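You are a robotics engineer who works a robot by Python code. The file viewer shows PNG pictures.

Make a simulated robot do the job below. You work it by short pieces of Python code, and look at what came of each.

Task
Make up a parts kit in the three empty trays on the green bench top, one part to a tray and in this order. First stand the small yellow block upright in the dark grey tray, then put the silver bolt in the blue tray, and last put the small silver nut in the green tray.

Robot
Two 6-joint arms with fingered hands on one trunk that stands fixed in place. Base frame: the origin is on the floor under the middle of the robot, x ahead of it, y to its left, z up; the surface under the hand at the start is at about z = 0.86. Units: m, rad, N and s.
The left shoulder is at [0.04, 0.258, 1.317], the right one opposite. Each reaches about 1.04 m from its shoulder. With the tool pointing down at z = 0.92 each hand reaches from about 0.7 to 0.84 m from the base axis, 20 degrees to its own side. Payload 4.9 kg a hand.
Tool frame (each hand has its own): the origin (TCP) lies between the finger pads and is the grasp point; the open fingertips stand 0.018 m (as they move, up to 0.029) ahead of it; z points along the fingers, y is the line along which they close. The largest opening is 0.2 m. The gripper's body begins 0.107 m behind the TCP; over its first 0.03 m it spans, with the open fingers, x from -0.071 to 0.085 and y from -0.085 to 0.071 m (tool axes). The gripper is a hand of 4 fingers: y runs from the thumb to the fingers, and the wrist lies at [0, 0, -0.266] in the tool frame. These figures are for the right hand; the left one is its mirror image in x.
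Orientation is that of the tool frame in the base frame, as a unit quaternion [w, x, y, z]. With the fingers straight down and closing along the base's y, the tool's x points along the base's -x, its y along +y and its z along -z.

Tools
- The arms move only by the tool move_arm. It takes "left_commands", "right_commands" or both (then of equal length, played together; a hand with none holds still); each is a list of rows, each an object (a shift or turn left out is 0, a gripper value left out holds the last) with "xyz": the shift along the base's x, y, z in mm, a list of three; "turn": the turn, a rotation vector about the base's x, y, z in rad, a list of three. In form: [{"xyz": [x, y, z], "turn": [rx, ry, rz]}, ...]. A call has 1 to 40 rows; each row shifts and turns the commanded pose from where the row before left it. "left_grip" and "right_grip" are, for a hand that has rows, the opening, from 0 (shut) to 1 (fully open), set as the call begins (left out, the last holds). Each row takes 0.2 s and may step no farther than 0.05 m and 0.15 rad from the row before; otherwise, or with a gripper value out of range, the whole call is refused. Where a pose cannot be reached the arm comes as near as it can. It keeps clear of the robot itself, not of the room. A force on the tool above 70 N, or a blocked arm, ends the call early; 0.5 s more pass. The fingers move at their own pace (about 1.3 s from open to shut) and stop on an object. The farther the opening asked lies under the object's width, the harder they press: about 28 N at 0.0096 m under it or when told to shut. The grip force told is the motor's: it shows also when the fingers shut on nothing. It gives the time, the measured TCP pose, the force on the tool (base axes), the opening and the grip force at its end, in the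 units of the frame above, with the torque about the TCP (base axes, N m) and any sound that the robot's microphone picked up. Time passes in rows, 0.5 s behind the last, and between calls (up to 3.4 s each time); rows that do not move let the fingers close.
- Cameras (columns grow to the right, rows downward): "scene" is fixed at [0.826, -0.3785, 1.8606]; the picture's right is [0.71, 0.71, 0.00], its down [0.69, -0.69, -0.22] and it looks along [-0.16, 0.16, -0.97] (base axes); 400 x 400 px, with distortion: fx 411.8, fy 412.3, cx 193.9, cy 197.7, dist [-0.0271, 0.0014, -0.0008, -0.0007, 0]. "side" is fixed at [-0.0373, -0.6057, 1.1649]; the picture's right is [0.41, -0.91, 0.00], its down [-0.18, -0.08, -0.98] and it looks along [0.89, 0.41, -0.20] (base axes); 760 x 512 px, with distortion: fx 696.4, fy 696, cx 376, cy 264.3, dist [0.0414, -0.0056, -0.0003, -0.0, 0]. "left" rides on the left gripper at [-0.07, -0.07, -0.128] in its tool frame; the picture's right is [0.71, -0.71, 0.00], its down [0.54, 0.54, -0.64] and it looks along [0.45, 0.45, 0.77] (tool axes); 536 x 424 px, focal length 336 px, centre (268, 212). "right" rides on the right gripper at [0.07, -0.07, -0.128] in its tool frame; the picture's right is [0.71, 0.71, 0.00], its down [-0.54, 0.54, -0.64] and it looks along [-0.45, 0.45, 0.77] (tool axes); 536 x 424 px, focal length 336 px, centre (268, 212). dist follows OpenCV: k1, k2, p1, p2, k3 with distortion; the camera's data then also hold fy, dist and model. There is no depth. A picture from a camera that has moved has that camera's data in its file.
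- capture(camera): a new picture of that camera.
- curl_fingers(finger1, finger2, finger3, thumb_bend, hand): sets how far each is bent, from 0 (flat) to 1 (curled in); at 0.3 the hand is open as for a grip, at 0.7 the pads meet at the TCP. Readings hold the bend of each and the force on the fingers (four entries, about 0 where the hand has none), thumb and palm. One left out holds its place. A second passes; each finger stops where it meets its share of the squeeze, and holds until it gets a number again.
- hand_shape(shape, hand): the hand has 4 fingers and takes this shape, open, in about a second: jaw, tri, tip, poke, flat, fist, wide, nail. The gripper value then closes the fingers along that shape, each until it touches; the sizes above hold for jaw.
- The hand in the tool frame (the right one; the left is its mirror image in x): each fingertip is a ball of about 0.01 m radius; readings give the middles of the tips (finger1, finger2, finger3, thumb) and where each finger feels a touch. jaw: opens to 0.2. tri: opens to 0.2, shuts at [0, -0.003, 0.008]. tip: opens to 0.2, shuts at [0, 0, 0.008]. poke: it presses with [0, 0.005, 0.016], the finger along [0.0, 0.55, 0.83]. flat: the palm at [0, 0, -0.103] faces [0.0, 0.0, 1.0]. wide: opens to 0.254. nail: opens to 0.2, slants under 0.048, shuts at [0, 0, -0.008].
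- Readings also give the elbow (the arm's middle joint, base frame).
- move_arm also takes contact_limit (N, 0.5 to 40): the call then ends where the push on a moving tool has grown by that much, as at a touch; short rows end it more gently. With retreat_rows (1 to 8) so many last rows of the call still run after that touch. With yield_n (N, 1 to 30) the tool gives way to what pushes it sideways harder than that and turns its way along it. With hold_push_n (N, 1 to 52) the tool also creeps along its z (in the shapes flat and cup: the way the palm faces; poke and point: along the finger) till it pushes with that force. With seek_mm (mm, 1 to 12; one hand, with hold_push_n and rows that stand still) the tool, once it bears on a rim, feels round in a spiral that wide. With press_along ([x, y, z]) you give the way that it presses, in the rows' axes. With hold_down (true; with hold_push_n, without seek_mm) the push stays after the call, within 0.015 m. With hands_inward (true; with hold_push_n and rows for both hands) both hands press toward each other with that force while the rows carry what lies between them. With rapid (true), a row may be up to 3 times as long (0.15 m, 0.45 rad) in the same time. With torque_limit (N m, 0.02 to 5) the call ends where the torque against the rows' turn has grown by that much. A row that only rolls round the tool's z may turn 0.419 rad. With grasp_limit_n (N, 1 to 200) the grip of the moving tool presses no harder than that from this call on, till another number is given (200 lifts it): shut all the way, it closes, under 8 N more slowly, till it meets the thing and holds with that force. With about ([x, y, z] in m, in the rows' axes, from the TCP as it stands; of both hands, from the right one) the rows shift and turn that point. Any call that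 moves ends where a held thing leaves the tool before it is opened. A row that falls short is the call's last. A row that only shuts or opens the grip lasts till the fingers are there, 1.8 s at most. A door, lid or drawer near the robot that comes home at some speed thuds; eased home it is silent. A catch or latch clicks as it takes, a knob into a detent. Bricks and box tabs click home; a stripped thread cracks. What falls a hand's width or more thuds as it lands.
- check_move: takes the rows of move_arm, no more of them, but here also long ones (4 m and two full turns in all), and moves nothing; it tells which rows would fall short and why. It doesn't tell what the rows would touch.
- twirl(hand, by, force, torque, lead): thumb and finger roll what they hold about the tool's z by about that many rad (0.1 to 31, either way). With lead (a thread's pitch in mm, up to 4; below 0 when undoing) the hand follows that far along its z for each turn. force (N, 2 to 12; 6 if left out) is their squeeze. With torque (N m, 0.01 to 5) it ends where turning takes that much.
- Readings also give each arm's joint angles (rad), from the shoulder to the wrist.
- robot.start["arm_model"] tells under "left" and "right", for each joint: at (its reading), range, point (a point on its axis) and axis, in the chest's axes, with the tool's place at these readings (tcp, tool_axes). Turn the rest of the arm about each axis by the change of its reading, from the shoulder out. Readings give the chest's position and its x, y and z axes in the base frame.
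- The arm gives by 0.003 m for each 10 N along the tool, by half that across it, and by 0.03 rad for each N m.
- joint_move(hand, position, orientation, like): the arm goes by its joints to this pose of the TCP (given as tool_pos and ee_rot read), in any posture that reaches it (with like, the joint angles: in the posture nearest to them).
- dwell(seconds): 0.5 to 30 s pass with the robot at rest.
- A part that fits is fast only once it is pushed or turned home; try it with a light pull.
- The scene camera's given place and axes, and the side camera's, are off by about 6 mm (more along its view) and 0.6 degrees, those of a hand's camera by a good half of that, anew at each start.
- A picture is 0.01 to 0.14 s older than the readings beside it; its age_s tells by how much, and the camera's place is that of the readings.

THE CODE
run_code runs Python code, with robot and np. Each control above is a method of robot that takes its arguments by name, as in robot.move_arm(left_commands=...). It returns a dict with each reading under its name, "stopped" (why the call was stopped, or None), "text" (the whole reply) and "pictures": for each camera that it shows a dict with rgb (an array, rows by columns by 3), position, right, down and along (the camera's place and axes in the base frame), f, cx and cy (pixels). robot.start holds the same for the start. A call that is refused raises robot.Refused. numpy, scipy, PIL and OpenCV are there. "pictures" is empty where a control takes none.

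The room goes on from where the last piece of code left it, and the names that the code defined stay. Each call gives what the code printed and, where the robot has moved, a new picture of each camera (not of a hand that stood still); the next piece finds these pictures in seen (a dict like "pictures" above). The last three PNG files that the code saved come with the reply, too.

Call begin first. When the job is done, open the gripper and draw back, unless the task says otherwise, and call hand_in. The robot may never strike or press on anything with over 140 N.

Request:
begin()

```text
The code runs in /workdir/runs/start0.
time_s: 0.0
left_tool_pos: [0.762, 0.0743, 1.0475]
left_ee_rot: [0.0, 0.174, 0.985, 0.0]
left_force: [0.1, -0.7, -0.5]
left_torque: [0.0, 0.02, -0.01]
left_opening: 0.1997
left_grip_force: 0.1
left_shape: jaw
left_bend: [0.3, 0.3, 0.3, 0.3]
left_finger forces: [0.1, 0.0, 0.0, 0.0, 0.0, 0.0]
left_fingertips: [[-0.1102, 0.0003, 0.0071], [0.0004, 0.1098, 0.0085], [0.11, -0.0004, 0.0076], [0.0005, -0.1102, 0.0079]]
left_joint angles: [1.18, -0.267, 0.0, 0.721, 0.852, -2.466, 2.391]
left_elbow: [0.3847, 0.1611, 1.2106]
right_tool_pos: [0.4485, -0.5107, 1.1765]
right_ee_rot: [0.0, 0.174, 0.985, -0.001]
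right_force: [-0.6, 0.1, -0.4]
right_torque: [-0.01, -0.02, -0.04]
right_opening: 0.2
right_grip_force: 0.1
right_shape: jaw
right_bend: [0.3, 0.3, 0.3, 0.3]
right_finger forces: [0.0, 0.0, 0.0, 0.0, 0.1, 0.0]
right_fingertips: [[0.1088, 0.0003, 0.0077], [0.0005, 0.109, 0.0082], [-0.109, -0.0003, 0.0076], [0.0006, -0.1103, 0.0075]]
right_joint angles: [0.087, 1.913, 0.0, 1.92, 2.515, -1.864, -0.298]
right_elbow: [0.0589, -0.6106, 1.4436]
chest position: [0.0008, -0.0003, 1.3184]
chest axes: [[1.0, 0.0, 0.0], [0.0, 1.0, 0.0], [0.0, 0.0, 1.0]]
at 0 s; pictures: scene, right, left, side
```

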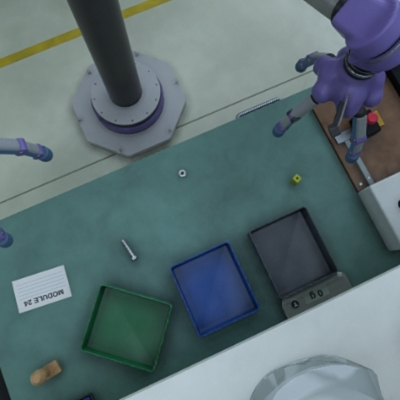

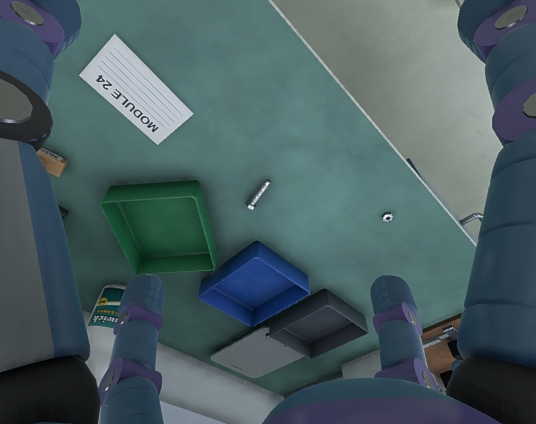

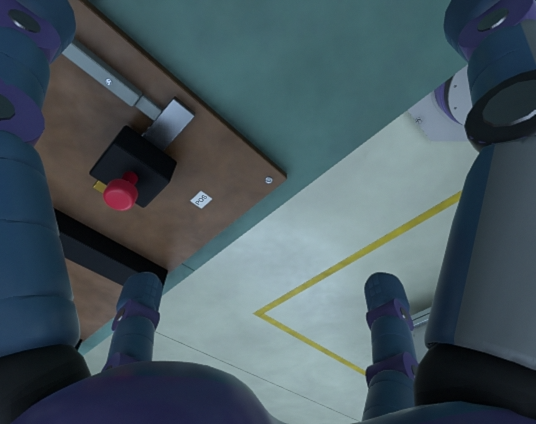

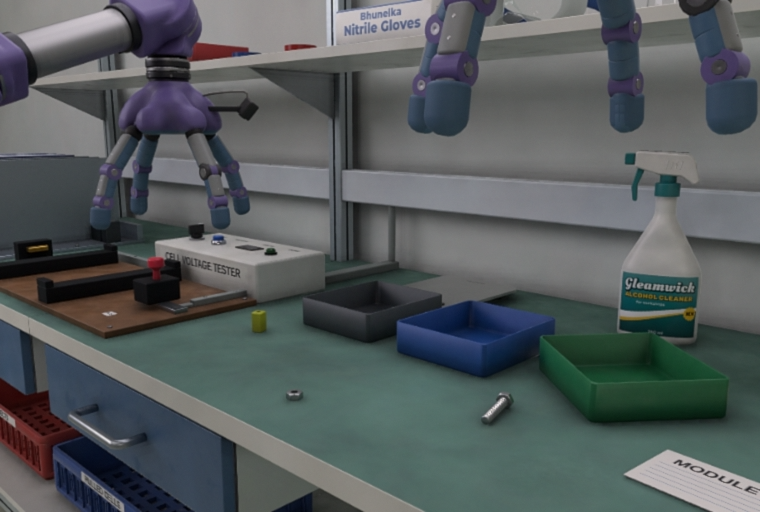

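```python
import numpy as np, cv2
from PIL import Image
st=robot.start
print(st.keys())
for k,p in st['pictures'].items():
    print(k,{a:(b if a!='rgb' else b.shape) for a,b in p.items()})
print(st['arm_model'])
def save(img,name,scale=1,box=None):
    im=Image.fromarray(np.asarray(img).astype(np.uint8))
    if box: im=im.crop(box)
    im=im.resize((int(im.width*scale),int(im.height*scale)),Image.BICUBIC)
    im.save(name)
P=st['pictures']
save(P['scene']['rgb'],'a.png',3)
save(P['side']['rgb'],'b.png',2)
save(P['right']['rgb'],'c.png',2.5)
```

```text
dict_keys(['stopped', 'text', 'time_s', 'left_tool_pos', 'left_ee_rot', 'left_force', 'left_torque', 'left_opening', 'left_grip_force', 'left_shape', 'left_bend', 'left_finger forces', 'left_fingertips', 'left_joint angles', 'left_elbow', 'right_tool_pos', 'right_ee_rot', 'right_force', 'right_torque', 'right_opening', 'right_grip_force', 'right_shape', 'right_bend', 'right_finger forces', 'right_fingertips', 'right_joint angles', 'right_elbow', 'chest position', 'chest axes', 'pictures', 'arm_model'])
scene {'position': array([ 0.826 , -0.3785,  1.8606]), 'right': array([0.7051, 0.7091, 0.    ]), 'down': array([ 0.6911, -0.6871, -0.2241]), 'along': array([-0.1589,  0.158 , -0.9746]), 'f': 411.8, 'cx': 193.9, 'cy': 197.7, 'fy': 412.3, 'dist': array([-0.0271,  0.0014, -0.0008, -0.0007,  0.    ]), 'model': 'radial', 'age_s': 0.107, 'rgb': (400, 400, 3)}
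right {'position': array([ 0.3597, -0.5542,  1.3058]), 'right': array([-4.214e-01,  9.069e-01, -1.000e-04]), 'down': array([0.6942, 0.3227, 0.6433]), 'along': array([ 0.5834,  0.2711, -0.7656]), 'f': 335.6, 'cx': 268.0, 'cy': 212.0, 'age_s': 0.023, 'rgb': (424, 536, 3)}
left {'position': array([ 0.8022, -0.0139,  1.1752]), 'right': array([-0.9075, -0.4199, -0.0017]), 'down': array([-0.3227,  0.6946,  0.643 ]), 'along': array([-0.2688,  0.584 , -0.7659]), 'f': 335.6, 'cx': 268.0, 'cy': 212.0, 'age_s': 0.031, 'rgb': (424, 536, 3)}
side {'position': array([-0.0373, -0.6057,  1.1649]), 'right': array([ 0.4136, -0.9105,  0.    ]), 'down': array([-0.1785, -0.0811, -0.9806]), 'along': array([ 0.8928,  0.4055, -0.1961]), 'f': 696.4, 'cx': 376.0, 'cy': 264.3, 'fy': 696.0, 'dist': array([ 0.0414, -0.0056, -0.0003, -0.    ,  0.    ]), 'model': 'radial', 'age_s': 0.059, 'rgb': (512, 760, 3)}
{'left': {'at': [1.18054, -0.26634, 0.0, 0.72134, 0.85242, -2.4665, 2.3904], 'range': [[-1.15192, 2.96706], [-0.40143, 2.56563], [0.0, 0.0], [0.03491, 2.51327], [-2.86234, 2.86234], [-2.86234, 2.86234], [-3.00197, 3.00197]], 'point': [[0.04, 0.1816, 0.0], [0.04, 0.2581, 0.0], [0.1399, 0.2286, -0.0411], [0.3854, 0.1599, -0.1066], [0.5126, 0.1291, -0.0946], [0.7619, 0.0756, -0.004], [0.7619, 0.0756, -0.059]], 'axis': [[0.0, -1.0, 0.0], [0.3804, 0.0, 0.9248], [0.0, 0.0, 0.0], [-0.2434, -0.9648, 0.1001], [-0.9212, 0.1976, -0.3352], [-0.7974, -0.3378, 0.5001], [-0.0001, -0.0001, 1.0]], 'slides': [False, False, False, False, False, False, False], 'tcp': [0.7619, 0.0756, -0.2697], 'tool_axes': [[-0.9392, 0.3434, 0.0], [0.3434, 0.9392, 0.0001], [0.0001, 0.0001, -1.0]]}, 'right': {'at': [0.08709, 1.91358, 0.0, 1.92004, 2.51554, -1.86471, -0.29897], 'range': [[-1.15192, 2.96706], [-0.40143, 2.56563], [0.0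, 0.0], [0.03491, 2.51327], [-2.86234, 2.86234], [-2.86234, 2.86234], [-3.00197, 3.00197]], 'point': [[0.04, -0.1817, 0.0], [0.04, -0.2581, 0.0], [0.0367, -0.3636, 0.0375], [0.0617, -0.6096, 0.1278], [0.1925, -0.5975, 0.1349], [0.4484, -0.5103, 0.126], [0.4484, -0.5103, 0.071]], 'axis': [[0.0, -1.0, 0.0], [-0.9962, 0.0, -0.0869], [0.0, 0.0, 0.0], [-0.0819, 0.3362, 0.9382], [0.9461, 0.3223, -0.0329], [0.6897, -0.5237, -0.5001], [0.0001, 0.0, -1.0]], 'slides': [False, False, False, False, False, False, False], 'tcp': [0.4484, -0.5103, -0.1397], 'tool_axes': [[-0.9392, 0.3433, -0.0001], [0.3433, 0.9392, 0.0], [0.0001, 0.0, -1.0]]}}
at 0 s; pictures: a.png, b.png, c.png
```

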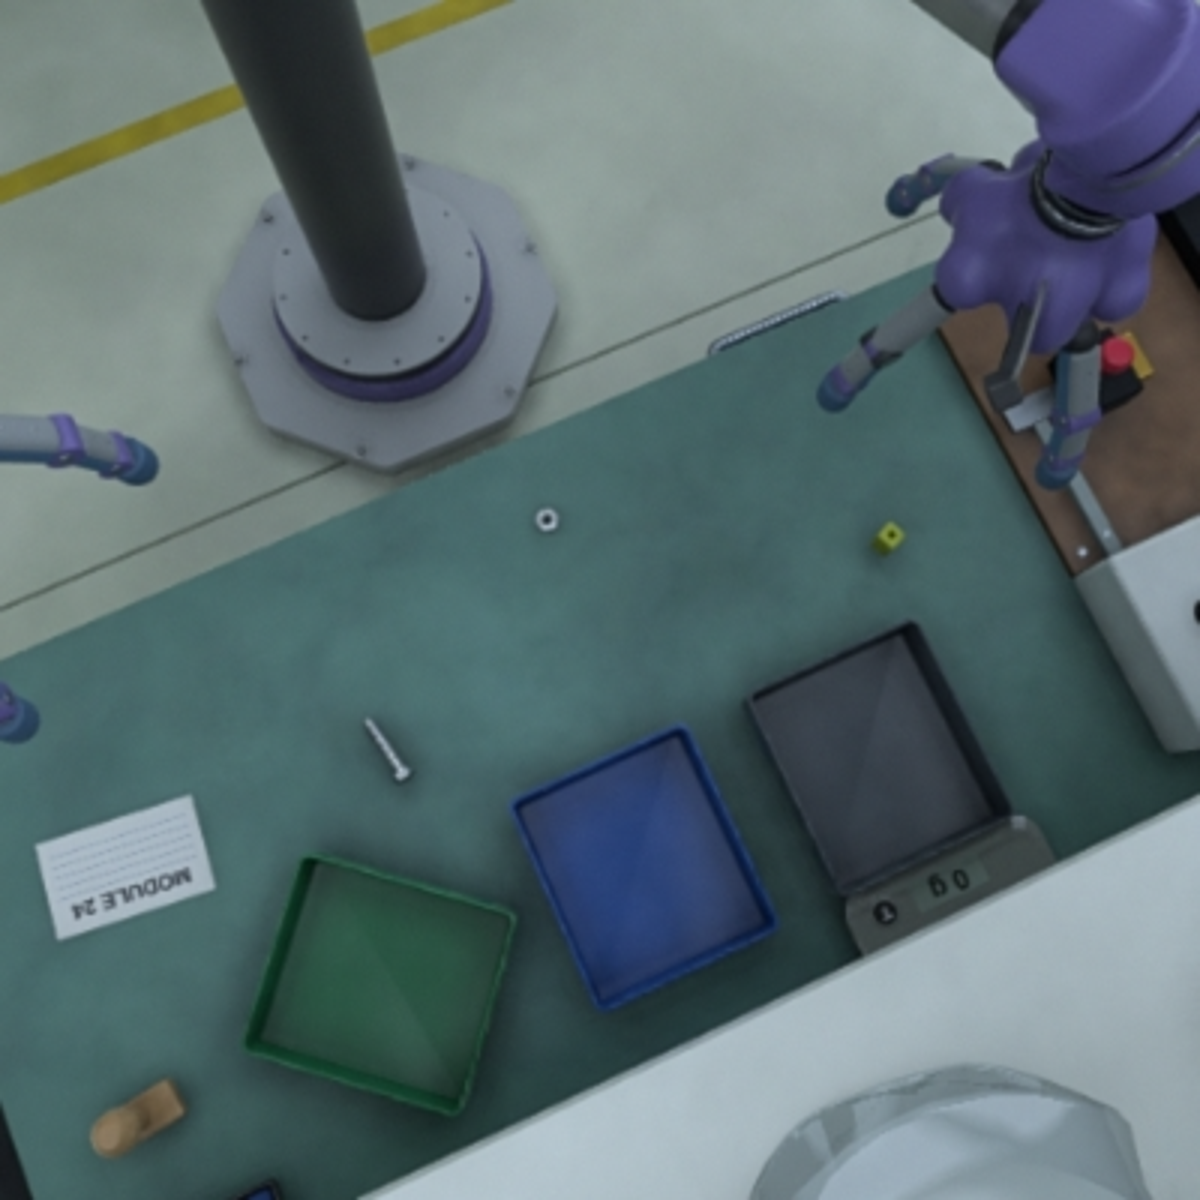

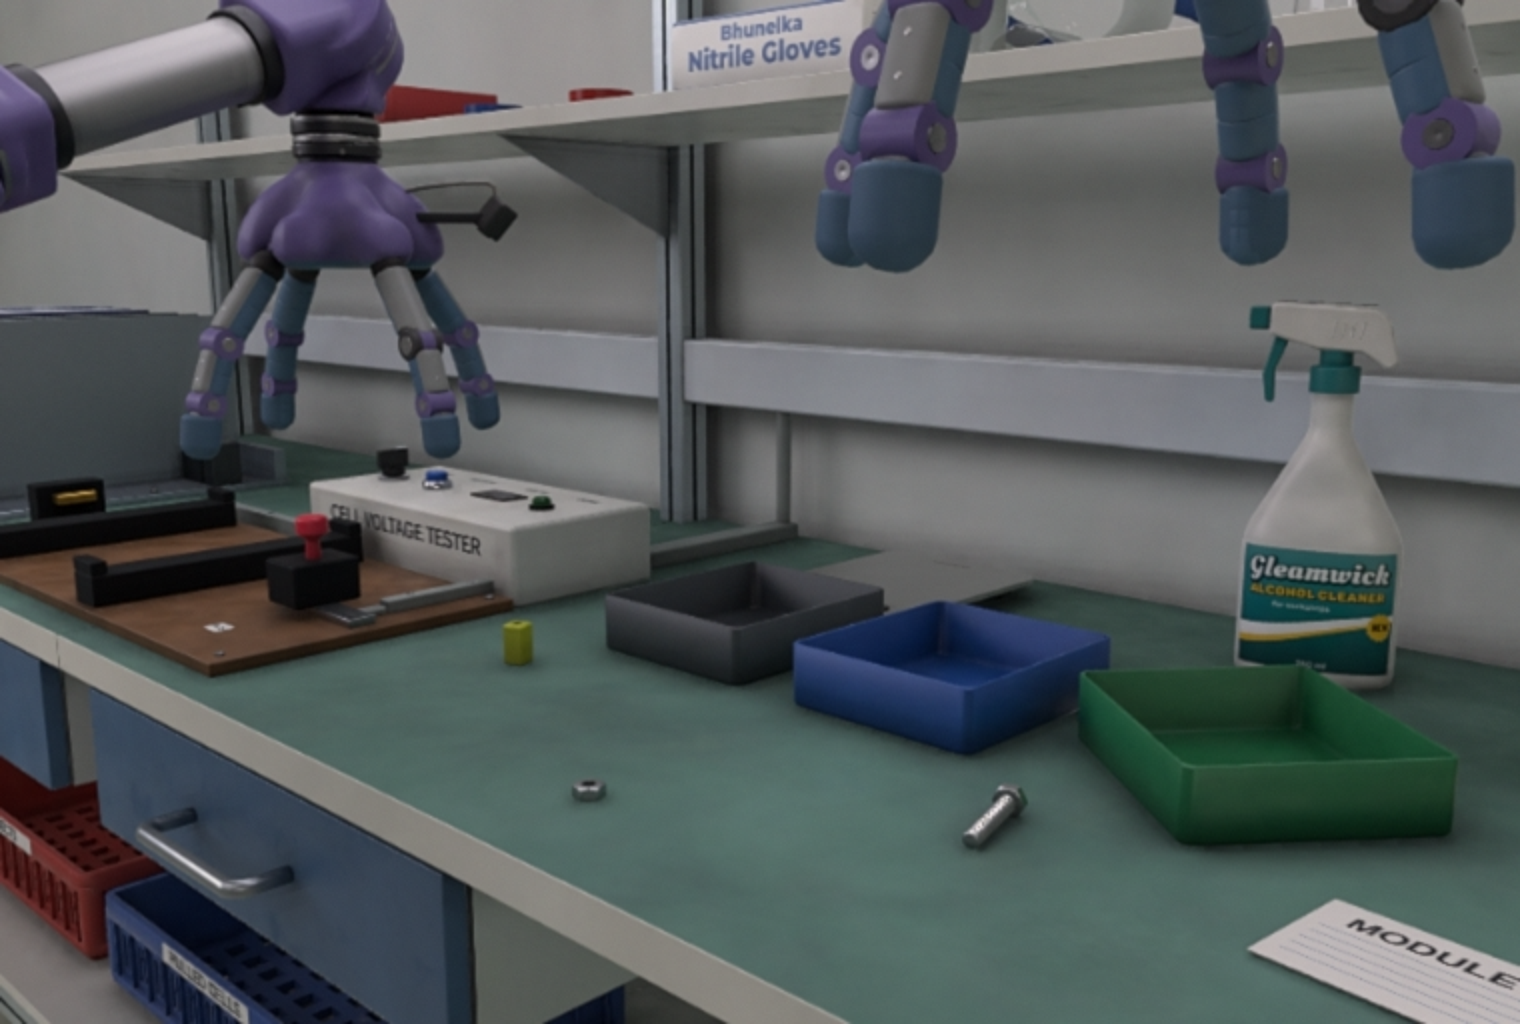

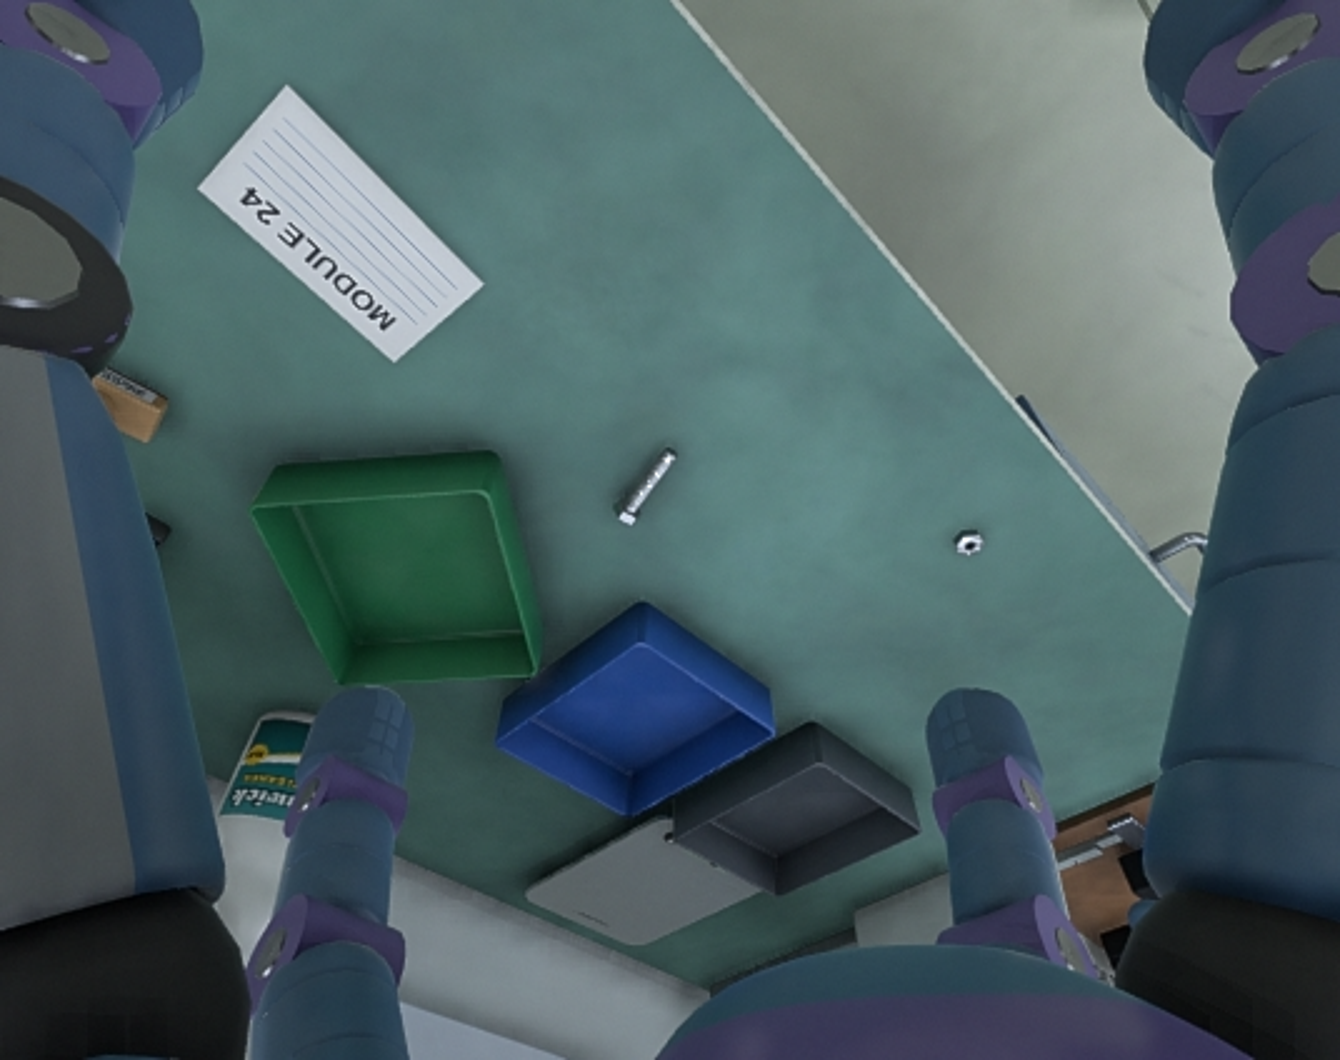

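```python
from scipy.spatial.transform import Rotation as Rot
def ray(p,u,v):
    fx=p['f']; fy=p.get('fy',fx)
    K=np.array([[fx,0,p['cx']],[0,fy,p['cy']],[0,0,1.]])
    d=p.get('dist',np.zeros(5))
    x,y=cv2.undistortPoints(np.array([[[u,v]]],float),K,np.asarray(d,float))[0,0]
    r=x*np.array(p['right'])+y*np.array(p['down'])+np.array(p['along'])
    return np.array(p['position']),r/np.linalg.norm(r)
def onz(p,u,v,z):
    o,r=ray(p,u,v); return o+r*(z-o[2])/r[2]
def proj(p,X):
    X=np.atleast_2d(X)-np.array(p['position'])
    c=np.stack([X@p['right'],X@p['down'],X@p['along']],1)
    fx=p['f']; fy=p.get('fy',fx)
    K=np.array([[fx,0,p['cx']],[0,fy,p['cy']],[0,0,1.]])
    uv,_=cv2.projectPoints(c,np.zeros(3),np.zeros(3),K,np.asarray(p.get('dist',np.zeros(5)),float))
    return uv[:,0,:].squeeze()
def tri(*obs):
    A=np.zeros((3,3));b=np.zeros(3);rs=[]
    for p,u,v in obs:
        o,r=ray(p,u,v);M=np.eye(3)-np.outer(r,r);A+=M;b+=M@o;rs.append((o,M))
    X=np.linalg.solve(A,b)
    return X,[round(float(np.linalg.norm(M@(X-o))),4) for o,M in rs]
np.set_printoptions(precision=4,suppress=True)
S,D,Rr=P['scene'],P['side'],P['right']
def s(u,v):return (S,u/3-.5+.0,v/3-.5)
def d(u,v):return (D,u/2-.5,v/2-.5)
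def r(u,v):return (Rr,u/2.5-.5,v/2.5-.5)
print('nut',tri(s(546,519),d(589,786),r(968,544)))
print('bolt head',tri(s(403,773),d(1011,798),r(626,515)))
print('bolt tip',tri(s(368,721),d(972,840),r(670,454)))
print('block top',tri(s(891,534),d(517,624)))
print('card',tri(s(192,796),d(1250,948),r(483,285)))
print('card',tri(s(215,889),d(1337,900),r(394,361)))
print('green',tri(s(305,857),d(1187,768),r(490,492)))
print('green',tri(s(516,913),d(1081,673),r(536,678)))
print('green',tri(s(456,1114),d(1303,667),r(338,682)))
print('green',tri(s(246,1047),d(1455,758),r(252,508)))
print('blue',tri(s(512,805),d(968,691),r(641,643)))
print('blue',tri(s(683,727),d(795,642),r(774,735)))
print('blue',tri(s(776,925),d(945,602),r(628,814)))
print('blue',tri(s(603,1010),d(1109,638),r(497,744)))
print('grey',tri(s(748,700),d(735,629),r(820,763)))
print('grey',tri(s(914,622),d(607,595),r(919,830)))
print('grey',tri(s(1010,815),d(751,563),r(778,893)))
print('grey',tri(s(840,895),d(883,589),r(674,840)))
```

```text
nut (array([ 0.607 , -0.2054,  0.8704]), [0.0144, 0.0067, 0.0102])
bolt head (array([ 0.6747, -0.432 ,  0.8776]), [0.0119, 0.0074, 0.0101])
bolt tip (array([ 0.6239, -0.4242,  0.8714]), [0.0123, 0.0071, 0.0095])
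block top (array([ 0.813 , -0.0152,  0.891 ]), [0.0082, 0.0082])
card (array([ 0.5673, -0.5635,  0.8697]), [0.0107, 0.0072, 0.0086])
card (array([ 0.6335, -0.5968,  0.8697]), [0.0091, 0.0065, 0.0083])
green (array([ 0.6711, -0.5229,  0.9093]), [0.0077, 0.0061, 0.0068])
green (array([ 0.8139, -0.4411,  0.9107]), [0.0107, 0.007, 0.01])
green (array([ 0.8822, -0.5682,  0.9099]), [0.0073, 0.0043, 0.008])
green (array([ 0.7409, -0.6463,  0.9105]), [0.008, 0.0057, 0.0076])
blue (array([ 0.7543, -0.3864,  0.9077]), [0.0096, 0.0055, 0.0086])
blue (array([ 0.8055, -0.2516,  0.9091]), [0.0101, 0.0053, 0.0088])
blue (array([ 0.9569, -0.3099,  0.908 ]), [0.0107, 0.006, 0.0083])
blue (array([ 0.9074, -0.4424,  0.9081]), [0.0084, 0.0052, 0.0081])
grey (array([ 0.8258, -0.1985,  0.9067]), [0.0082, 0.0045, 0.008])
grey (array([ 0.8774, -0.0628,  0.9056]), [0.0109, 0.0047, 0.0091])
grey (array([ 1.0282, -0.1204,  0.9055]), [0.008, 0.004, 0.0092])
grey (array([ 0.9755, -0.2572,  0.909 ]), [0.0082, 0.0049, 0.009])
at 0 s; pictures: none, as the robot has not moved
```

```python
save(D['rgb'],'a.png',4,(0,0,380,140))
save(D['rgb'],'b.png',4,(380,0,760,140))
save(D['rgb'],'c.png',8,(230,290,330,420))
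def plane(a,b):
    o,r1=ray(*a);_,r2=ray(*b);n=np.cross(r1,r2);n/=np.linalg.norm(n);return n,n@o
n1,d1=plane(s(360,1198),s(1198,796))
for z in [1.2,1.25,1.3,1.35]:
    a=onz(*s(360,1198),z);b=onz(*s(1198,796),z)
    print(z,a,b,proj(D,a),proj(D,b),proj(D,b+(b-a)))
print('edge',onz(*s(0,661),.865),onz(*s(930,265),.865))
```

```text
1.2 [ 0.8582 -0.5667  1.2   ] [ 1.0277 -0.1166  1.2   ] [667.1406  92.679 ] [373.0145 102.9402] [212.7116 107.5466]
1.25 [ 0.8557 -0.5524  1.25  ] [ 1.0124 -0.1364  1.25  ] [657.4132  47.572 ] [380.3104  70.0982] [224.5743  81.6741]
1.3 [ 0.8533 -0.5382  1.3   ] [ 0.9971 -0.1562  1.3   ] [647.6031   1.5877] [388.05    35.2247] [237.4162  53.5902]
1.35 [ 0.8509 -0.5239  1.35  ] [ 0.9819 -0.176   1.35  ] [637.6973 -45.3415] [396.2798  -1.8952] [251.3708  22.9847]
edge [ 0.3658 -0.5961  0.865 ] [0.6683 0.2111 0.865 ]
at 0 s; pictures: a.png, b.png, c.png
```

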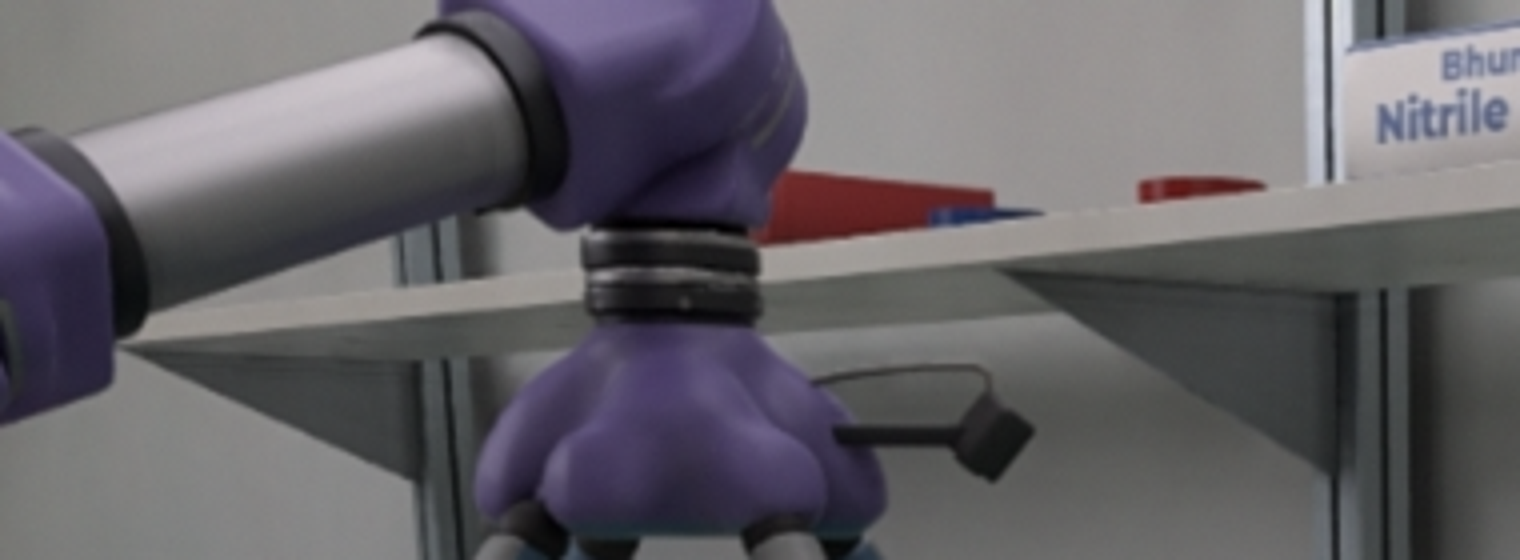

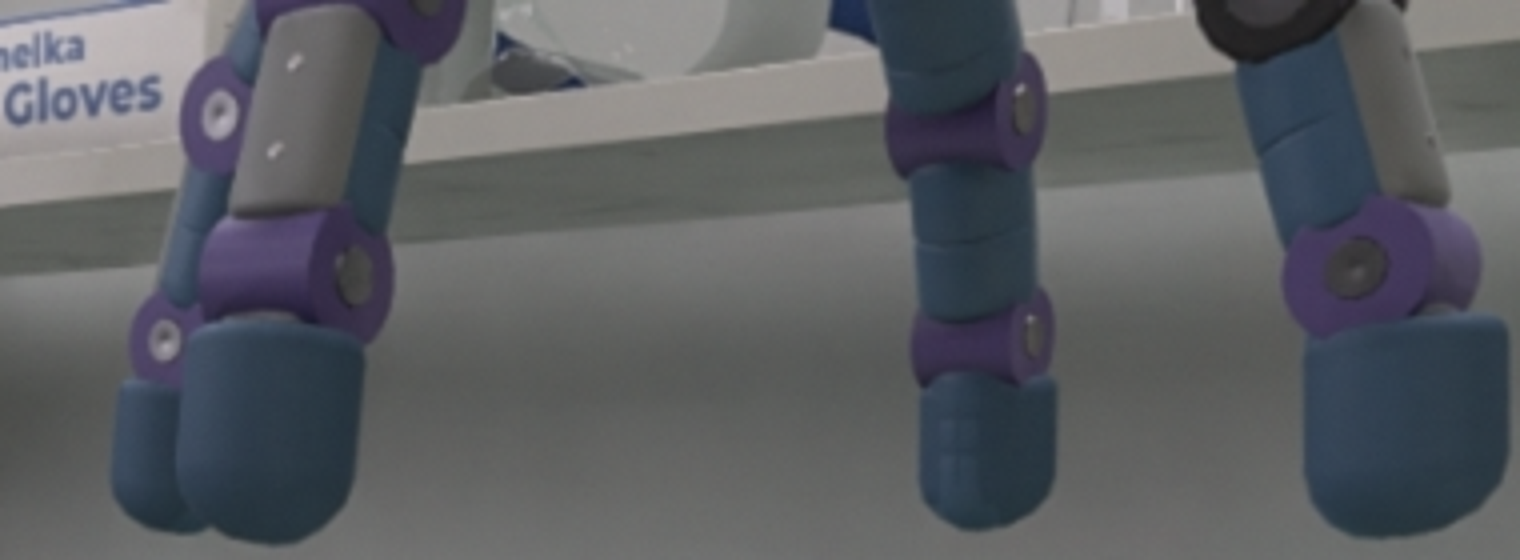

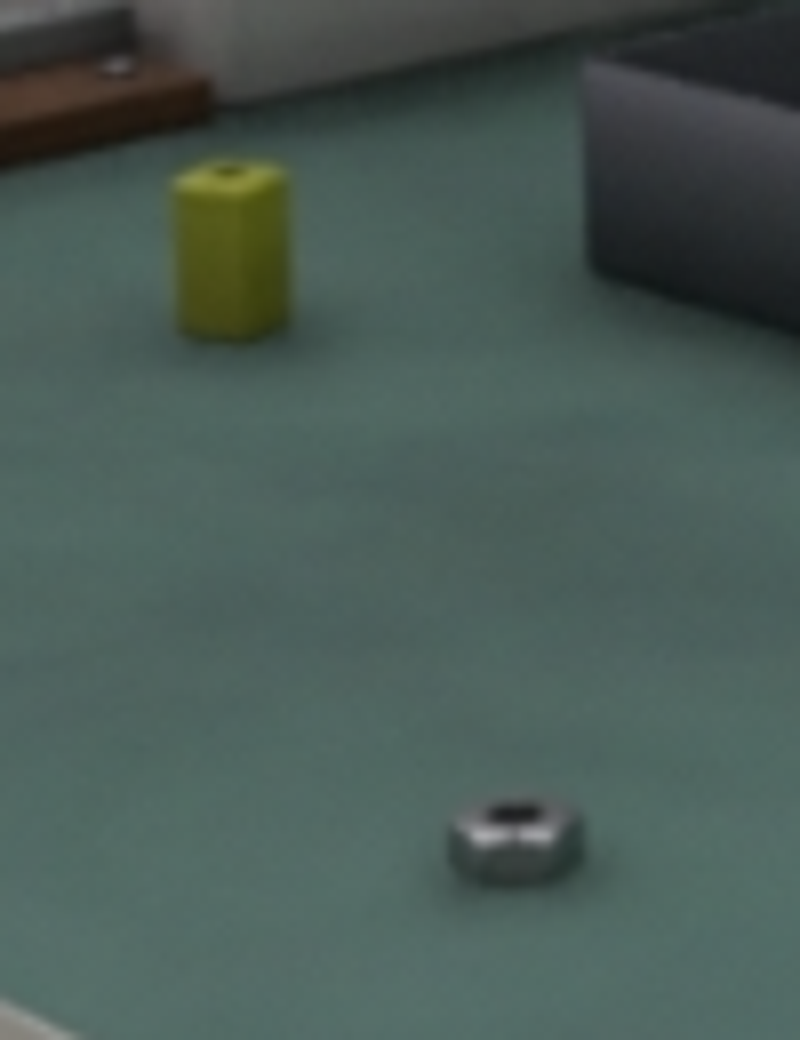

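```python
last=dict(st)
def upd(r):
    global last
    for k,v in r.items():
        if k!='pictures': last[k]=v
    return r
def q2R(q): return Rot.from_quat([q[1],q[2],q[3],q[0]])
def R2q(R):
    q=R.as_quat(); return [float(q[3]),float(q[0]),float(q[1]),float(q[2])]
def pose(h='right'): return np.array(last[h+'_tool_pos'],float),q2R(last[h+'_ee_rot'])
R0=Rot.from_matrix(np.diag([-1,1,-1.]))
def ori(yaw,lean=0,ldir=None):
    # yaw deg about z (0: closing along base y); lean deg: fingers point toward azimuth ldir
    if ldir is None: ldir=yaw
    a=np.radians(ldir); ax=np.array([np.sin(a),-np.cos(a),0])
    return Rot.from_rotvec(ax*np.radians(lean))*Rot.from_euler('z',yaw,degrees=True)*R0
def rows_to(p0,Ra,p1,Rb,step=0.03,astep=0.1,nmin=1):
    dp=np.asarray(p1)-p0; rv=(Rb*Ra.inv()).as_rotvec()
    n=max(nmin,int(np.ceil(np.linalg.norm(dp)/step)),int(np.ceil(np.linalg.norm(rv)/astep)))
    return [{'xyz':(dp/n*1000).tolist(),'turn':(rv/n).tolist()} for _ in range(n)]
def chk(p1,Rb,h='right'):
    p0,Ra=pose(h)
    r=robot.check_move(**{h+'_commands':[{'xyz':((np.asarray(p1)-p0)*1000).tolist(),'turn':(Rb*Ra.inv()).as_rotvec().tolist()}]})
    return r['text']
print(ori(-20).as_matrix(),pose()[1].as_matrix(),ori(0,30).as_matrix())
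for name,p,o in [('nut',[.607,-.205,.875],ori(-20)),('bolt',[.65,-.428,.875],ori(-9)),
   ('block0',[.813,-.015,.885],ori(10)),('block15',[.813,-.015,.885],ori(10,15)),('block30',[.813,-.015,.885],ori(10,30)),
   ('grey20',[.9,-.15,.885],ori(0,20)),('grey25',[.9,-.15,.885],ori(0,25)),('grey30',[.9,-.15,.885],ori(0,30)),('greyc35',[.927,-.16,.885],ori(0,35)),
   ('blue0',[.83,-.337,.88],ori(-10,0)),('blue10',[.83,-.337,.88],ori(-10,10)),('blue20',[.856,-.347,.88],ori(-10,20)),
   ('green0',[.75,-.535,.88],ori(-20,0)),('green10',[.777,-.545,.88],ori(-20,10))]:
    print(name,'::',chk(p,o))
```

```text
[[-0.9397  0.342   0.    ]
 [ 0.342   0.9397  0.    ]
 [ 0.      0.     -1.    ]] [[-0.9395  0.3426 -0.0003]
 [ 0.3426  0.9395 -0.002 ]
 [-0.0003 -0.002  -1.    ]] [[-0.866  0.     0.5  ]
 [ 0.     1.     0.   ]
 [-0.5    0.    -0.866]]
nut :: right hand would fall short: row 1 (row 1: joint 2 at its end (1 is at the shoulder); short by 0.287 m and 0.0 rad; another posture of the arm reaches the last pose)
right fingertips at the last pose, as now bent (base frame): [[0.504, -0.167, 0.868], [0.644, -0.102, 0.868], [0.709, -0.242, 0.868], [0.569, -0.308, 0.867]]
bolt :: right hand would fall short: row 1 (row 1: joint 2 at its end (1 is at the shoulder); short by 0.149 m and 0.07 rad; another posture of the arm reaches the last pose)
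right fingertips at the last pose, as now bent (base frame): [[0.542, -0.41, 0.868], [0.667, -0.32, 0.868], [0.758, -0.445, 0.868], [0.633, -0.536, 0.867]]
block0 :: right hand would fall short: row 1 (row 1: joint 2 at its end (1 is at the shoulder); short by 0.547 m and 0.436 rad; no clear posture reaches the last pose from here)
right fingertips at the last pose, as now bent (base frame): [[0.706, -0.033, 0.878], [0.794, 0.093, 0.878], [0.92, 0.004, 0.878], [0.832, -0.123, 0.877]]
block15 :: right hand would fall short: row 1 (row 1: joint 2 at its end (1 is at the shoulder); short by 0.536 m and 0.454 rad; no clear posture reaches the last pose from here; it does with the tool turned by [0.209, -0.157, 0.052] rad about the base axes)
right fingertips at the last pose, as now bent (base frame): [[0.711, -0.032, 0.85], [0.796, 0.093, 0.878], [0.919, 0.004, 0.906], [0.834, -0.123, 0.878]]
block30 :: right hand would fall short: row 1 (row 1: joint 2 at its end (1 is at the shoulder); short by 0.524 m and 0.559 rad; no clear posture reaches the last pose from here; it does with the tool turned by [0.227, 0.035, 0.122] rad about the base axes)
right fingertips at the last pose, as now bent (base frame): [[0.724, -0.03, 0.824], [0.798, 0.093, 0.879], [0.91, 0.002, 0.933], [0.836, -0.122, 0.878]]
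grey20 :: right hand would fall short: row 1 (row 1: joint 2 at its end (1 is at the shoulder); short by 0.496 m and 0.384 rad; no clear posture reaches the last pose from here; it does with the tool turned by [0.0, -0.524, 0.0] rad about the base axes)
right fingertips at the last pose, as now bent (base frame): [[0.8, -0.15, 0.841], [0.903, -0.041, 0.878], [1.005, -0.15, 0.915], [0.903, -0.26, 0.878]]
grey25 :: right hand would fall short: row 1 (row 1: joint 2 at its end (1 is at the shoulder); short by 0.492 m and 0.419 rad; no clear posture reaches the last pose from here; it does with the tool turned by [0.0, -0.524, 0.0] rad about the base axes)
right fingertips at the last pose, as now bent (base frame): [[0.804, -0.15, 0.832], [0.903, -0.041, 0.879], [1.002, -0.15, 0.924], [0.903, -0.26, 0.878]]
grey30 :: right hand would fall short: row 1 (row 1: joint 2 at its end (1 is at the shoulder); short by 0.487 m and 0.471 rad; another posture of the arm reaches the last pose)
right fingertips at the last pose, as now bent (base frame): [[0.809, -0.15, 0.824], [0.904, -0.041, 0.879], [0.998, -0.15, 0.933], [0.904, -0.26, 0.878]]
greyc35 :: right hand would fall short: row 1 (row 1: joint 2 at its end (1 is at the shoulder); short by 0.497 m and 0.524 rad; another posture of the arm reaches the last pose)
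right fingertips at the last pose, as now bent (base frame): [[0.842, -0.16, 0.817], [0.931, -0.051, 0.879], [1.021, -0.16, 0.942], [0.932, -0.27, 0.879]]
blue0 :: right hand would fall short: row 1 (row 1: joint 2 at its end (1 is at the shoulder); short by 0.352 m and 0.122 rad; no clear posture reaches the last pose from here; it does with the tool turned by [-0.087, -0.524, 0.0] rad about the base axes)
right fingertips at the last pose, as now bent (base frame): [[0.723, -0.318, 0.873], [0.849, -0.229, 0.873], [0.937, -0.356, 0.873], [0.811, -0.445, 0.872]]
blue10 :: right hand would fall short: row 1 (row 1: joint 2 at its end (1 is at the shoulder); short by 0.34 m and 0.157 rad; another posture of the arm reaches the last pose)
right fingertips at the last pose, as now bent (base frame): [[0.726, -0.318, 0.854], [0.85, -0.23, 0.873], [0.937, -0.356, 0.892], [0.812, -0.445, 0.873]]
blue20 :: right hand would fall short: row 1 (row 1: joint 2 at its end (1 is at the shoulder); short by 0.346 m and 0.244 rad; another posture of the arm reaches the last pose)
right fingertips at the last pose, as now bent (base frame): [[0.758, -0.329, 0.836], [0.878, -0.24, 0.873], [0.959, -0.365, 0.91], [0.839, -0.455, 0.873]]
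green0 :: right hand would fall short: row 1 (row 1: joint 2, 4 at its end (1 is at the shoulder); short by 0.207 m and 0.0 rad; no clear posture reaches the last pose from here; it does with the tool turned by [-0.087, -0.244, 0.0] rad about the base axes)
right fingertips at the last pose, as now bent (base frame): [[0.647, -0.497, 0.873], [0.787, -0.432, 0.873], [0.852, -0.572, 0.873], [0.712, -0.638, 0.872]]
green10 :: right hand would fall short: row 1 (row 1: joint 2, 4 at its end (1 is at the shoulder); short by 0.181 m and 0.052 rad; another posture of the arm reaches the last pose)
right fingertips at the last pose, as now bent (base frame): [[0.677, -0.508, 0.854], [0.816, -0.443, 0.873], [0.879, -0.582, 0.892], [0.741, -0.648, 0.873]]
at 0 s; pictures: scene, side
```

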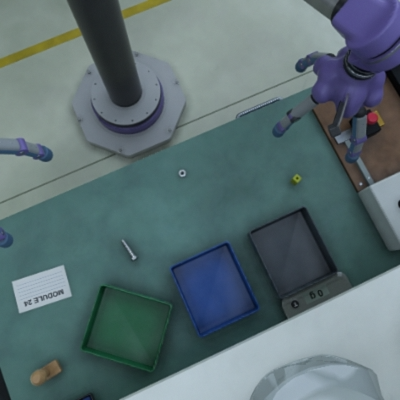

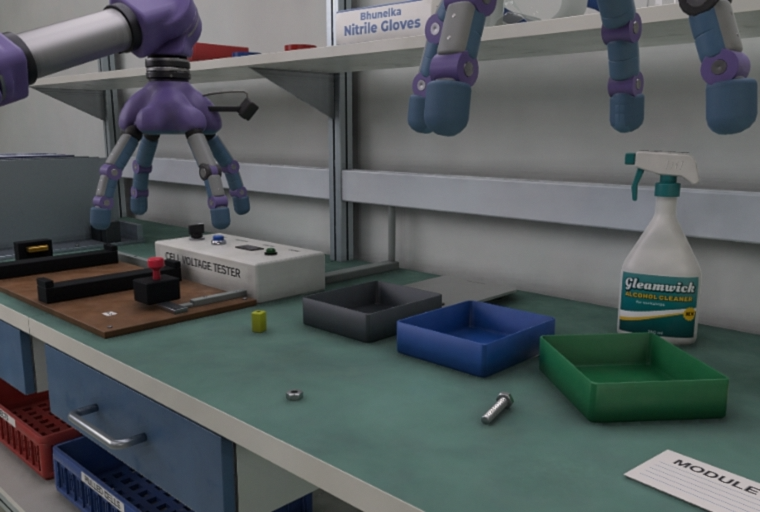

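```python
from scipy.optimize import least_squares
AM=st['arm_model']; CH=np.array([0,0,1.317])
def rod(a,t):
    K=np.array([[0,-a[2],a[1]],[a[2],0,-a[0]],[-a[1],a[0],0]]);return np.eye(3)+np.sin(t)*K+(1-np.cos(t))*K@K
def fk(q,h='right',pts=False):
    m=AM[h];R=np.eye(3);t=np.zeros(3);P_=[];A_=[]
    for i in range(7):
        a=np.array(m['axis'][i]);p=np.array(m['point'][i])
        P_.append(R@p+t+CH);A_.append(R@a)
        if i==2: continue
        a=a/np.linalg.norm(a);Ri=rod(a,q[i]-m['at'][i])
        t=R@(p-Ri@p)+t;R=R@Ri
    pos=R@np.array(m['tcp'])+t+CH;Rt=R@np.array(m['tool_axes']).T
    return (pos,Rt,P_,A_) if pts else (pos,Rt)
IDX=[0,1,3,4,5,6]
def ik1(p,R,q0,h='right',it=60):
    q=np.array(q0,float);Rm=R.as_matrix();rg=np.array(AM[h]['range'])
    for k in range(it):
        pos,Rt,P_,A_=fk(q,h,True)
        e=np.r_[p-pos,0.3*Rot.from_matrix(Rm@Rt.T).as_rotvec()]
        if np.linalg.norm(e)<1e-4:break
        J=np.array([np.r_[np.cross(A_[i],pos-P_[i]),0.3*A_[i]] for i in IDX]).T
        dq=np.linalg.solve(J.T@J+1e-4*np.eye(6),J.T@e);n=np.abs(dq).max()
        if n>0.4:dq*=0.4/n
        q[IDX]+=dq;q=np.clip(q,rg[:,0],rg[:,1])
    return q,np.linalg.norm(e)
rng=np.random.default_rng(0)
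def ikall(p,R,h='right',n=30):
    rg=np.array(AM[h]['range']);out=[]
    for k in range(n):
        q,e=ik1(np.array(p,float),R,rng.uniform(rg[:,0],rg[:,1]),h)
        if e<1e-3 and not any(np.abs(q-o).max()<0.05 for o in out): out.append(q)
    return out
print(fk(st['right_joint angles']),fk(st['left_joint angles'],'left'))
import time;t=time.time()
for name,p,o in [('start',[.4485,-.5107,1.1765],ori(-20)),('nut',[.607,-.205,.875],ori(-20)),('bolt',[.65,-.428,.875],ori(-9)),
   ('block30',[.813,-.015,.885],ori(10,30)),('grey30',[.9,-.15,.885],ori(0,30)),('blue10',[.83,-.337,.88],ori(-10,10)),('green10',[.777,-.545,.88],ori(-20,10))]:
    for h in ['right','left']:
        print(name,h)
        for q in ikall(p,o,h): print('   ',q.round(2),fk(q,h,True)[2][3].round(2))
print(time.time()-t)
```

```text
(array([ 0.4486, -0.5102,  1.1771]), array([[-0.9388,  0.3445,  0.0006],
       [ 0.3445,  0.9388,  0.0006],
       [-0.0003,  0.0007, -1.    ]])) (array([0.7617, 0.0751, 1.0468]), array([[-0.9393,  0.3431, -0.0005],
       [ 0.3431,  0.9393, -0.0001],
       [ 0.0005, -0.0003, -1.    ]]))
start right
    [ 0.09  1.91  0.    1.92 -1.82  1.87  1.65] [ 0.06 -0.61  1.44]
    [ 0.09  1.91  0.    1.92  2.51 -1.87 -0.3 ] [ 0.06 -0.61  1.44]
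start left
nut right
    [ 0.46 -0.13  0.    1.55  1.02 -2.7  -0.07] [ 0.23 -0.21  1.  ]
nut left
bolt right
    [ 0.6   0.33  0.    1.28  1.22 -2.43 -0.58] [ 0.27 -0.38  1.04]
    [0.6  0.33 0.   1.28 2.5  2.43 0.7 ] [ 0.27 -0.38  1.04]
bolt left
block30 right
    [ 0.72 -0.37  0.    1.    0.13 -1.45 -1.13] [ 0.29 -0.12  1.08]
    [ 0.72 -0.37  0.    1.    2.44  1.45  1.18] [ 0.29 -0.12  1.08]
block30 left
grey30 right
    [ 1.03 -0.15  0.    0.52  0.18 -1.21 -1.09] [ 0.37 -0.2   1.16]
grey30 left
blue10 right
    [1.13 0.09 0.   0.41 2.68 1.63 1.17] [ 0.39 -0.29  1.19]
    [ 1.13  0.09  0.    0.41  0.51 -1.63 -0.99] [ 0.39 -0.29  1.19]
blue10 left
green10 right
    [ 1.06  0.37  0.    0.47  0.68 -1.66 -1.05] [ 0.36 -0.39  1.18]
    [1.06 0.37 0.   0.47 2.81 1.66 1.09] [ 0.36 -0.39  1.18]
green10 left
8.038799285888672
at 0 s; pictures: none, as the robot has not moved
```

```python
q0=np.array(last['right_joint angles'])
for p,o in [([.6,-.45,1.1],ori(-20)),([.6,-.45,1.05],ori(-20)),([.62,-.40,1.08],ori(-20))]:
    sols=ikall(p,o)
    for q in sols:
        print(p,q.round(2))
        if q[5]<0:
            for a in np.linspace(0,1,9):
                pos,Rt,P_,A_=fk(q0+(q-q0)*a,'right',True)
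                print('     ',pos.round(2),Rt[:,2].round(2),'elb',P_[3].round(2),'wr',P_[5].round(2))
```

```text
at 0 s; pictures: none, as the robot has not moved
```

```python
qa=np.array([0.6,0.33,0,1.28,1.22,-2.43,-0.58])
def reach(p,o,seeds=None):
    for s_ in (seeds or [qa,[1.03,-0.15,0,0.52,0.18,-1.21,-1.09],[1.2,0.3,0,0.9,1.0,-2.4,-0.5]]):
        q,e=ik1(np.array(p,float),o,s_)
        if e<5e-4: return q
    return None
for z in [0.88,0.92,0.96,1.0,1.05,1.1]:
    print('z',z)
    for y in [-0.05,-0.1,-0.2,-0.3,-0.4,-0.5,-0.6]:
        print('  y%5.2f '%y,' '.join(('%.2f'%x if reach([x,y,z],ori(-10)) is not None else ' -- ') for x in np.arange(0.5,0.86,0.04)))
```

```text
z 0.88
  y-0.05   --   --   --   --  0.66 0.70 0.74  --   -- 
  y-0.10   --   --   --  0.62 0.66 0.70 0.74  --   -- 
  y-0.20   --   --  0.58 0.62 0.66 0.70 0.74 0.78  -- 
  y-0.30   --   --  0.58 0.62 0.66 0.70 0.74 0.78  -- 
  y-0.40  0.50 0.54 0.58 0.62 0.66 0.70 0.74 0.78  -- 
  y-0.50  0.50 0.54 0.58 0.62 0.66 0.70 0.74  --   -- 
  y-0.60  0.50 0.54 0.58 0.62 0.66 0.70  --   --   -- 
z 0.92
  y-0.05   --   --   --   --  0.66 0.70 0.74  --   -- 
  y-0.10   --   --   --  0.62 0.66 0.70 0.74 0.78  -- 
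  y-0.20   --   --   --   --  0.66 0.70 0.74 0.78  -- 
  y-0.30   --   --   --   --  0.66 0.70 0.74 0.78  -- 
  y-0.40   --   --   --  0.62 0.66 0.70 0.74 0.78  -- 
  y-0.50  0.50 0.54 0.58 0.62 0.66 0.70 0.74  --   -- 
  y-0.60  0.50 0.54 0.58 0.62 0.66 0.70  --   --   -- 
z 0.96
  y-0.05   --   --   --   --   --  0.70 0.74 0.78  -- 
  y-0.10   --   --   --   --  0.66 0.70 0.74 0.78  -- 
  y-0.20   --   --   --   --   --  0.70 0.74 0.78  -- 
  y-0.30   --   --   --   --   --  0.70 0.74 0.78  -- 
  y-0.40   --   --   --   --   --  0.70 0.74 0.78  -- 
  y-0.50  0.50 0.54 0.58 0.62 0.66 0.70 0.74  --   -- 
  y-0.60  0.50 0.54 0.58 0.62 0.66 0.70  --   --   -- 
z 1.0
  y-0.05   --   --   --   --   --  0.70 0.74 0.78  -- 
  y-0.10   --   --   --   --   --  0.70 0.74 0.78  -- 
  y-0.20   --   --   --   --   --   --  0.74 0.78  -- 
  y-0.30   --   --   --   --   --   --  0.74 0.78  -- 
  y-0.40   --   --   --   --   --  0.70 0.74 0.78  -- 
  y-0.50  0.50  --   --   --  0.66 0.70 0.74  --   -- 
  y-0.60  0.50 0.54 0.58 0.62 0.66 0.70  --   --   -- 
z 1.05
  y-0.05   --   --   --   --   --   --  0.74 0.78  -- 
  y-0.10   --   --   --   --   --   --  0.74 0.78  -- 
  y-0.20   --   --   --   --   --   --   --  0.78  -- 
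  y-0.30   --   --   --   --   --   --   --  0.78  -- 
  y-0.40   --   --   --   --   --   --  0.74 0.78  -- 
  y-0.50   --   --   --   --   --  0.70 0.74  --   -- 
  y-0.60  0.50  --   --   --  0.66 0.70  --   --   -- 
z 1.1
  y-0.05   --   --   --   --   --   --  0.74 0.78  -- 
  y-0.10   --   --   --   --   --   --   --  0.78  -- 
  y-0.20   --   --   --   --   --   --   --  0.78  -- 
  y-0.30   --   --   --   --   --   --   --  0.78  -- 
  y-0.40   --   --   --   --   --   --   --  0.78  -- 
  y-0.50   --   --   --   --   --   --  0.74  --   -- 
  y-0.60   --   --   --   --   --  0.70  --   --   --
at 0 s; pictures: none, as the robot has not moved
```

```python
q0=np.array(last['right_joint angles'])
for p,o in [([.68,-.42,1.08],ori(-15,25)),([.60,-.6,1.0],ori(-20)),([.68,-.35,1.05],ori(-10,25))]:
    sols=ikall(p,o)
    for q in sols:
        print(p,q.round(2))
        if q[5]<0:
            for a in np.linspace(0,1,9):
                pos,Rt,P_,A_=fk(q0+(q-q0)*a,'right',True)
                print('     ',pos.round(2),Rt[:,2].round(2),'elb',P_[3].round(2),'wr',P_[5].round(2))
```

```text
[0.68, -0.42, 1.08] [ 0.63  0.4   0.    1.74  1.31 -2.53 -0.3 ]
      [ 0.45 -0.51  1.18] [ 0.  0. -1.] elb [ 0.06 -0.61  1.44] wr [ 0.45 -0.51  1.44]
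      [ 0.47 -0.53  1.16] [ 0.08 -0.01 -1.  ] elb [ 0.06 -0.63  1.38] wr [ 0.45 -0.53  1.42]
      [ 0.5  -0.55  1.14] [ 0.16 -0.02 -0.99] elb [ 0.07 -0.63  1.31] wr [ 0.45 -0.54  1.4 ]
      [ 0.52 -0.55  1.12] [ 0.22 -0.04 -0.97] elb [ 0.1  -0.62  1.25] wr [ 0.46 -0.54  1.38]
      [ 0.56 -0.55  1.1 ] [ 0.28 -0.05 -0.96] elb [ 0.12 -0.6   1.19] wr [ 0.48 -0.54  1.35]
      [ 0.59 -0.53  1.08] [ 0.33 -0.06 -0.94] elb [ 0.16 -0.57  1.14] wr [ 0.5  -0.52  1.33]
      [ 0.62 -0.51  1.07] [ 0.36 -0.08 -0.93] elb [ 0.2  -0.52  1.1 ] wr [ 0.53 -0.48  1.32]
      [ 0.65 -0.47  1.07] [ 0.39 -0.09 -0.92] elb [ 0.23 -0.47  1.07] wr [ 0.55 -0.44  1.32]
      [ 0.68 -0.42  1.08] [ 0.41 -0.11 -0.91] elb [ 0.27 -0.4   1.06] wr [ 0.57 -0.39  1.32]
[0.6, -0.6, 1.0] [-0.86  2.42  0.    1.28 -0.86  1.11  1.38]
[0.6, -0.6, 1.0] [ 0.68  0.72  0.    1.28  1.76 -2.71 -0.28]
      [ 0.45 -0.51  1.18] [ 0.  0. -1.] elb [ 0.06 -0.61  1.44] wr [ 0.45 -0.51  1.44]
      [ 0.47 -0.55  1.18] [ 0.07 -0.01 -1.  ] elb [ 0.06 -0.62  1.39] wr [ 0.45 -0.55  1.44]
      [ 0.48 -0.59  1.17] [ 0.11 -0.01 -0.99] elb [ 0.07 -0.63  1.34] wr [ 0.45 -0.59  1.43]
      [ 0.5  -0.62  1.15] [ 0.14 -0.02 -0.99] elb [ 0.08 -0.63  1.29] wr [ 0.46 -0.62  1.41]
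      [ 0.52 -0.64  1.12] [ 0.14 -0.02 -0.99] elb [ 0.11 -0.62  1.24] wr [ 0.48 -0.64  1.39]
      [ 0.53 -0.65  1.09] [ 0.13 -0.01 -0.99] elb [ 0.13 -0.6   1.2 ] wr [ 0.5  -0.65  1.35]
      [ 0.55 -0.65  1.06] [ 0.1 -0.  -1. ] elb [ 0.17 -0.58  1.16] wr [ 0.53 -0.65  1.32]
      [ 0.58 -0.63  1.03] [ 0.05  0.   -1.  ] elb [ 0.2  -0.54  1.14] wr [ 0.56 -0.63  1.29]
      [ 0.6 -0.6  1. ] [ 0.  0. -1.] elb [ 0.24 -0.5   1.12] wr [ 0.6  -0.6   1.27]
[0.6, -0.6, 1.0] [0.68 0.72 0.   1.28 2.59 2.71 0.55]
[0.68, -0.35, 1.05] [ 0.58  0.23  0.    1.79  1.15 -2.51 -0.4 ]
      [ 0.45 -0.51  1.18] [ 0.  0. -1.] elb [ 0.06 -0.61  1.44] wr [ 0.45 -0.51  1.44]
      [ 0.47 -0.53  1.15] [ 0.08 -0.01 -1.  ] elb [ 0.07 -0.63  1.37] wr [ 0.45 -0.53  1.41]
      [ 0.5  -0.54  1.12] [ 0.16 -0.01 -0.99] elb [ 0.08 -0.63  1.29] wr [ 0.46 -0.54  1.38]
      [ 0.53 -0.54  1.09] [ 0.23 -0.02 -0.97] elb [ 0.1  -0.62  1.22] wr [ 0.47 -0.53  1.35]
      [ 0.56 -0.52  1.07] [ 0.29 -0.03 -0.96] elb [ 0.13 -0.59  1.16] wr [ 0.49 -0.52  1.32]
      [ 0.6  -0.5   1.05] [ 0.34 -0.04 -0.94] elb [ 0.16 -0.54  1.1 ] wr [ 0.51 -0.49  1.3 ]
      [ 0.63 -0.46  1.04] [ 0.37 -0.05 -0.93] elb [ 0.2  -0.48  1.06] wr [ 0.53 -0.44  1.29]
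      [ 0.66 -0.41  1.04] [ 0.4  -0.06 -0.91] elb [ 0.24 -0.42  1.04] wr [ 0.55 -0.39  1.28]
      [ 0.68 -0.35  1.05] [ 0.42 -0.07 -0.91] elb [ 0.27 -0.34  1.03] wr [ 0.57 -0.33  1.29]
[0.68, -0.35, 1.05] [0.58 0.23 0.   1.79 2.31 2.51 0.76]
at 0 s; pictures: none, as the robot has not moved
```

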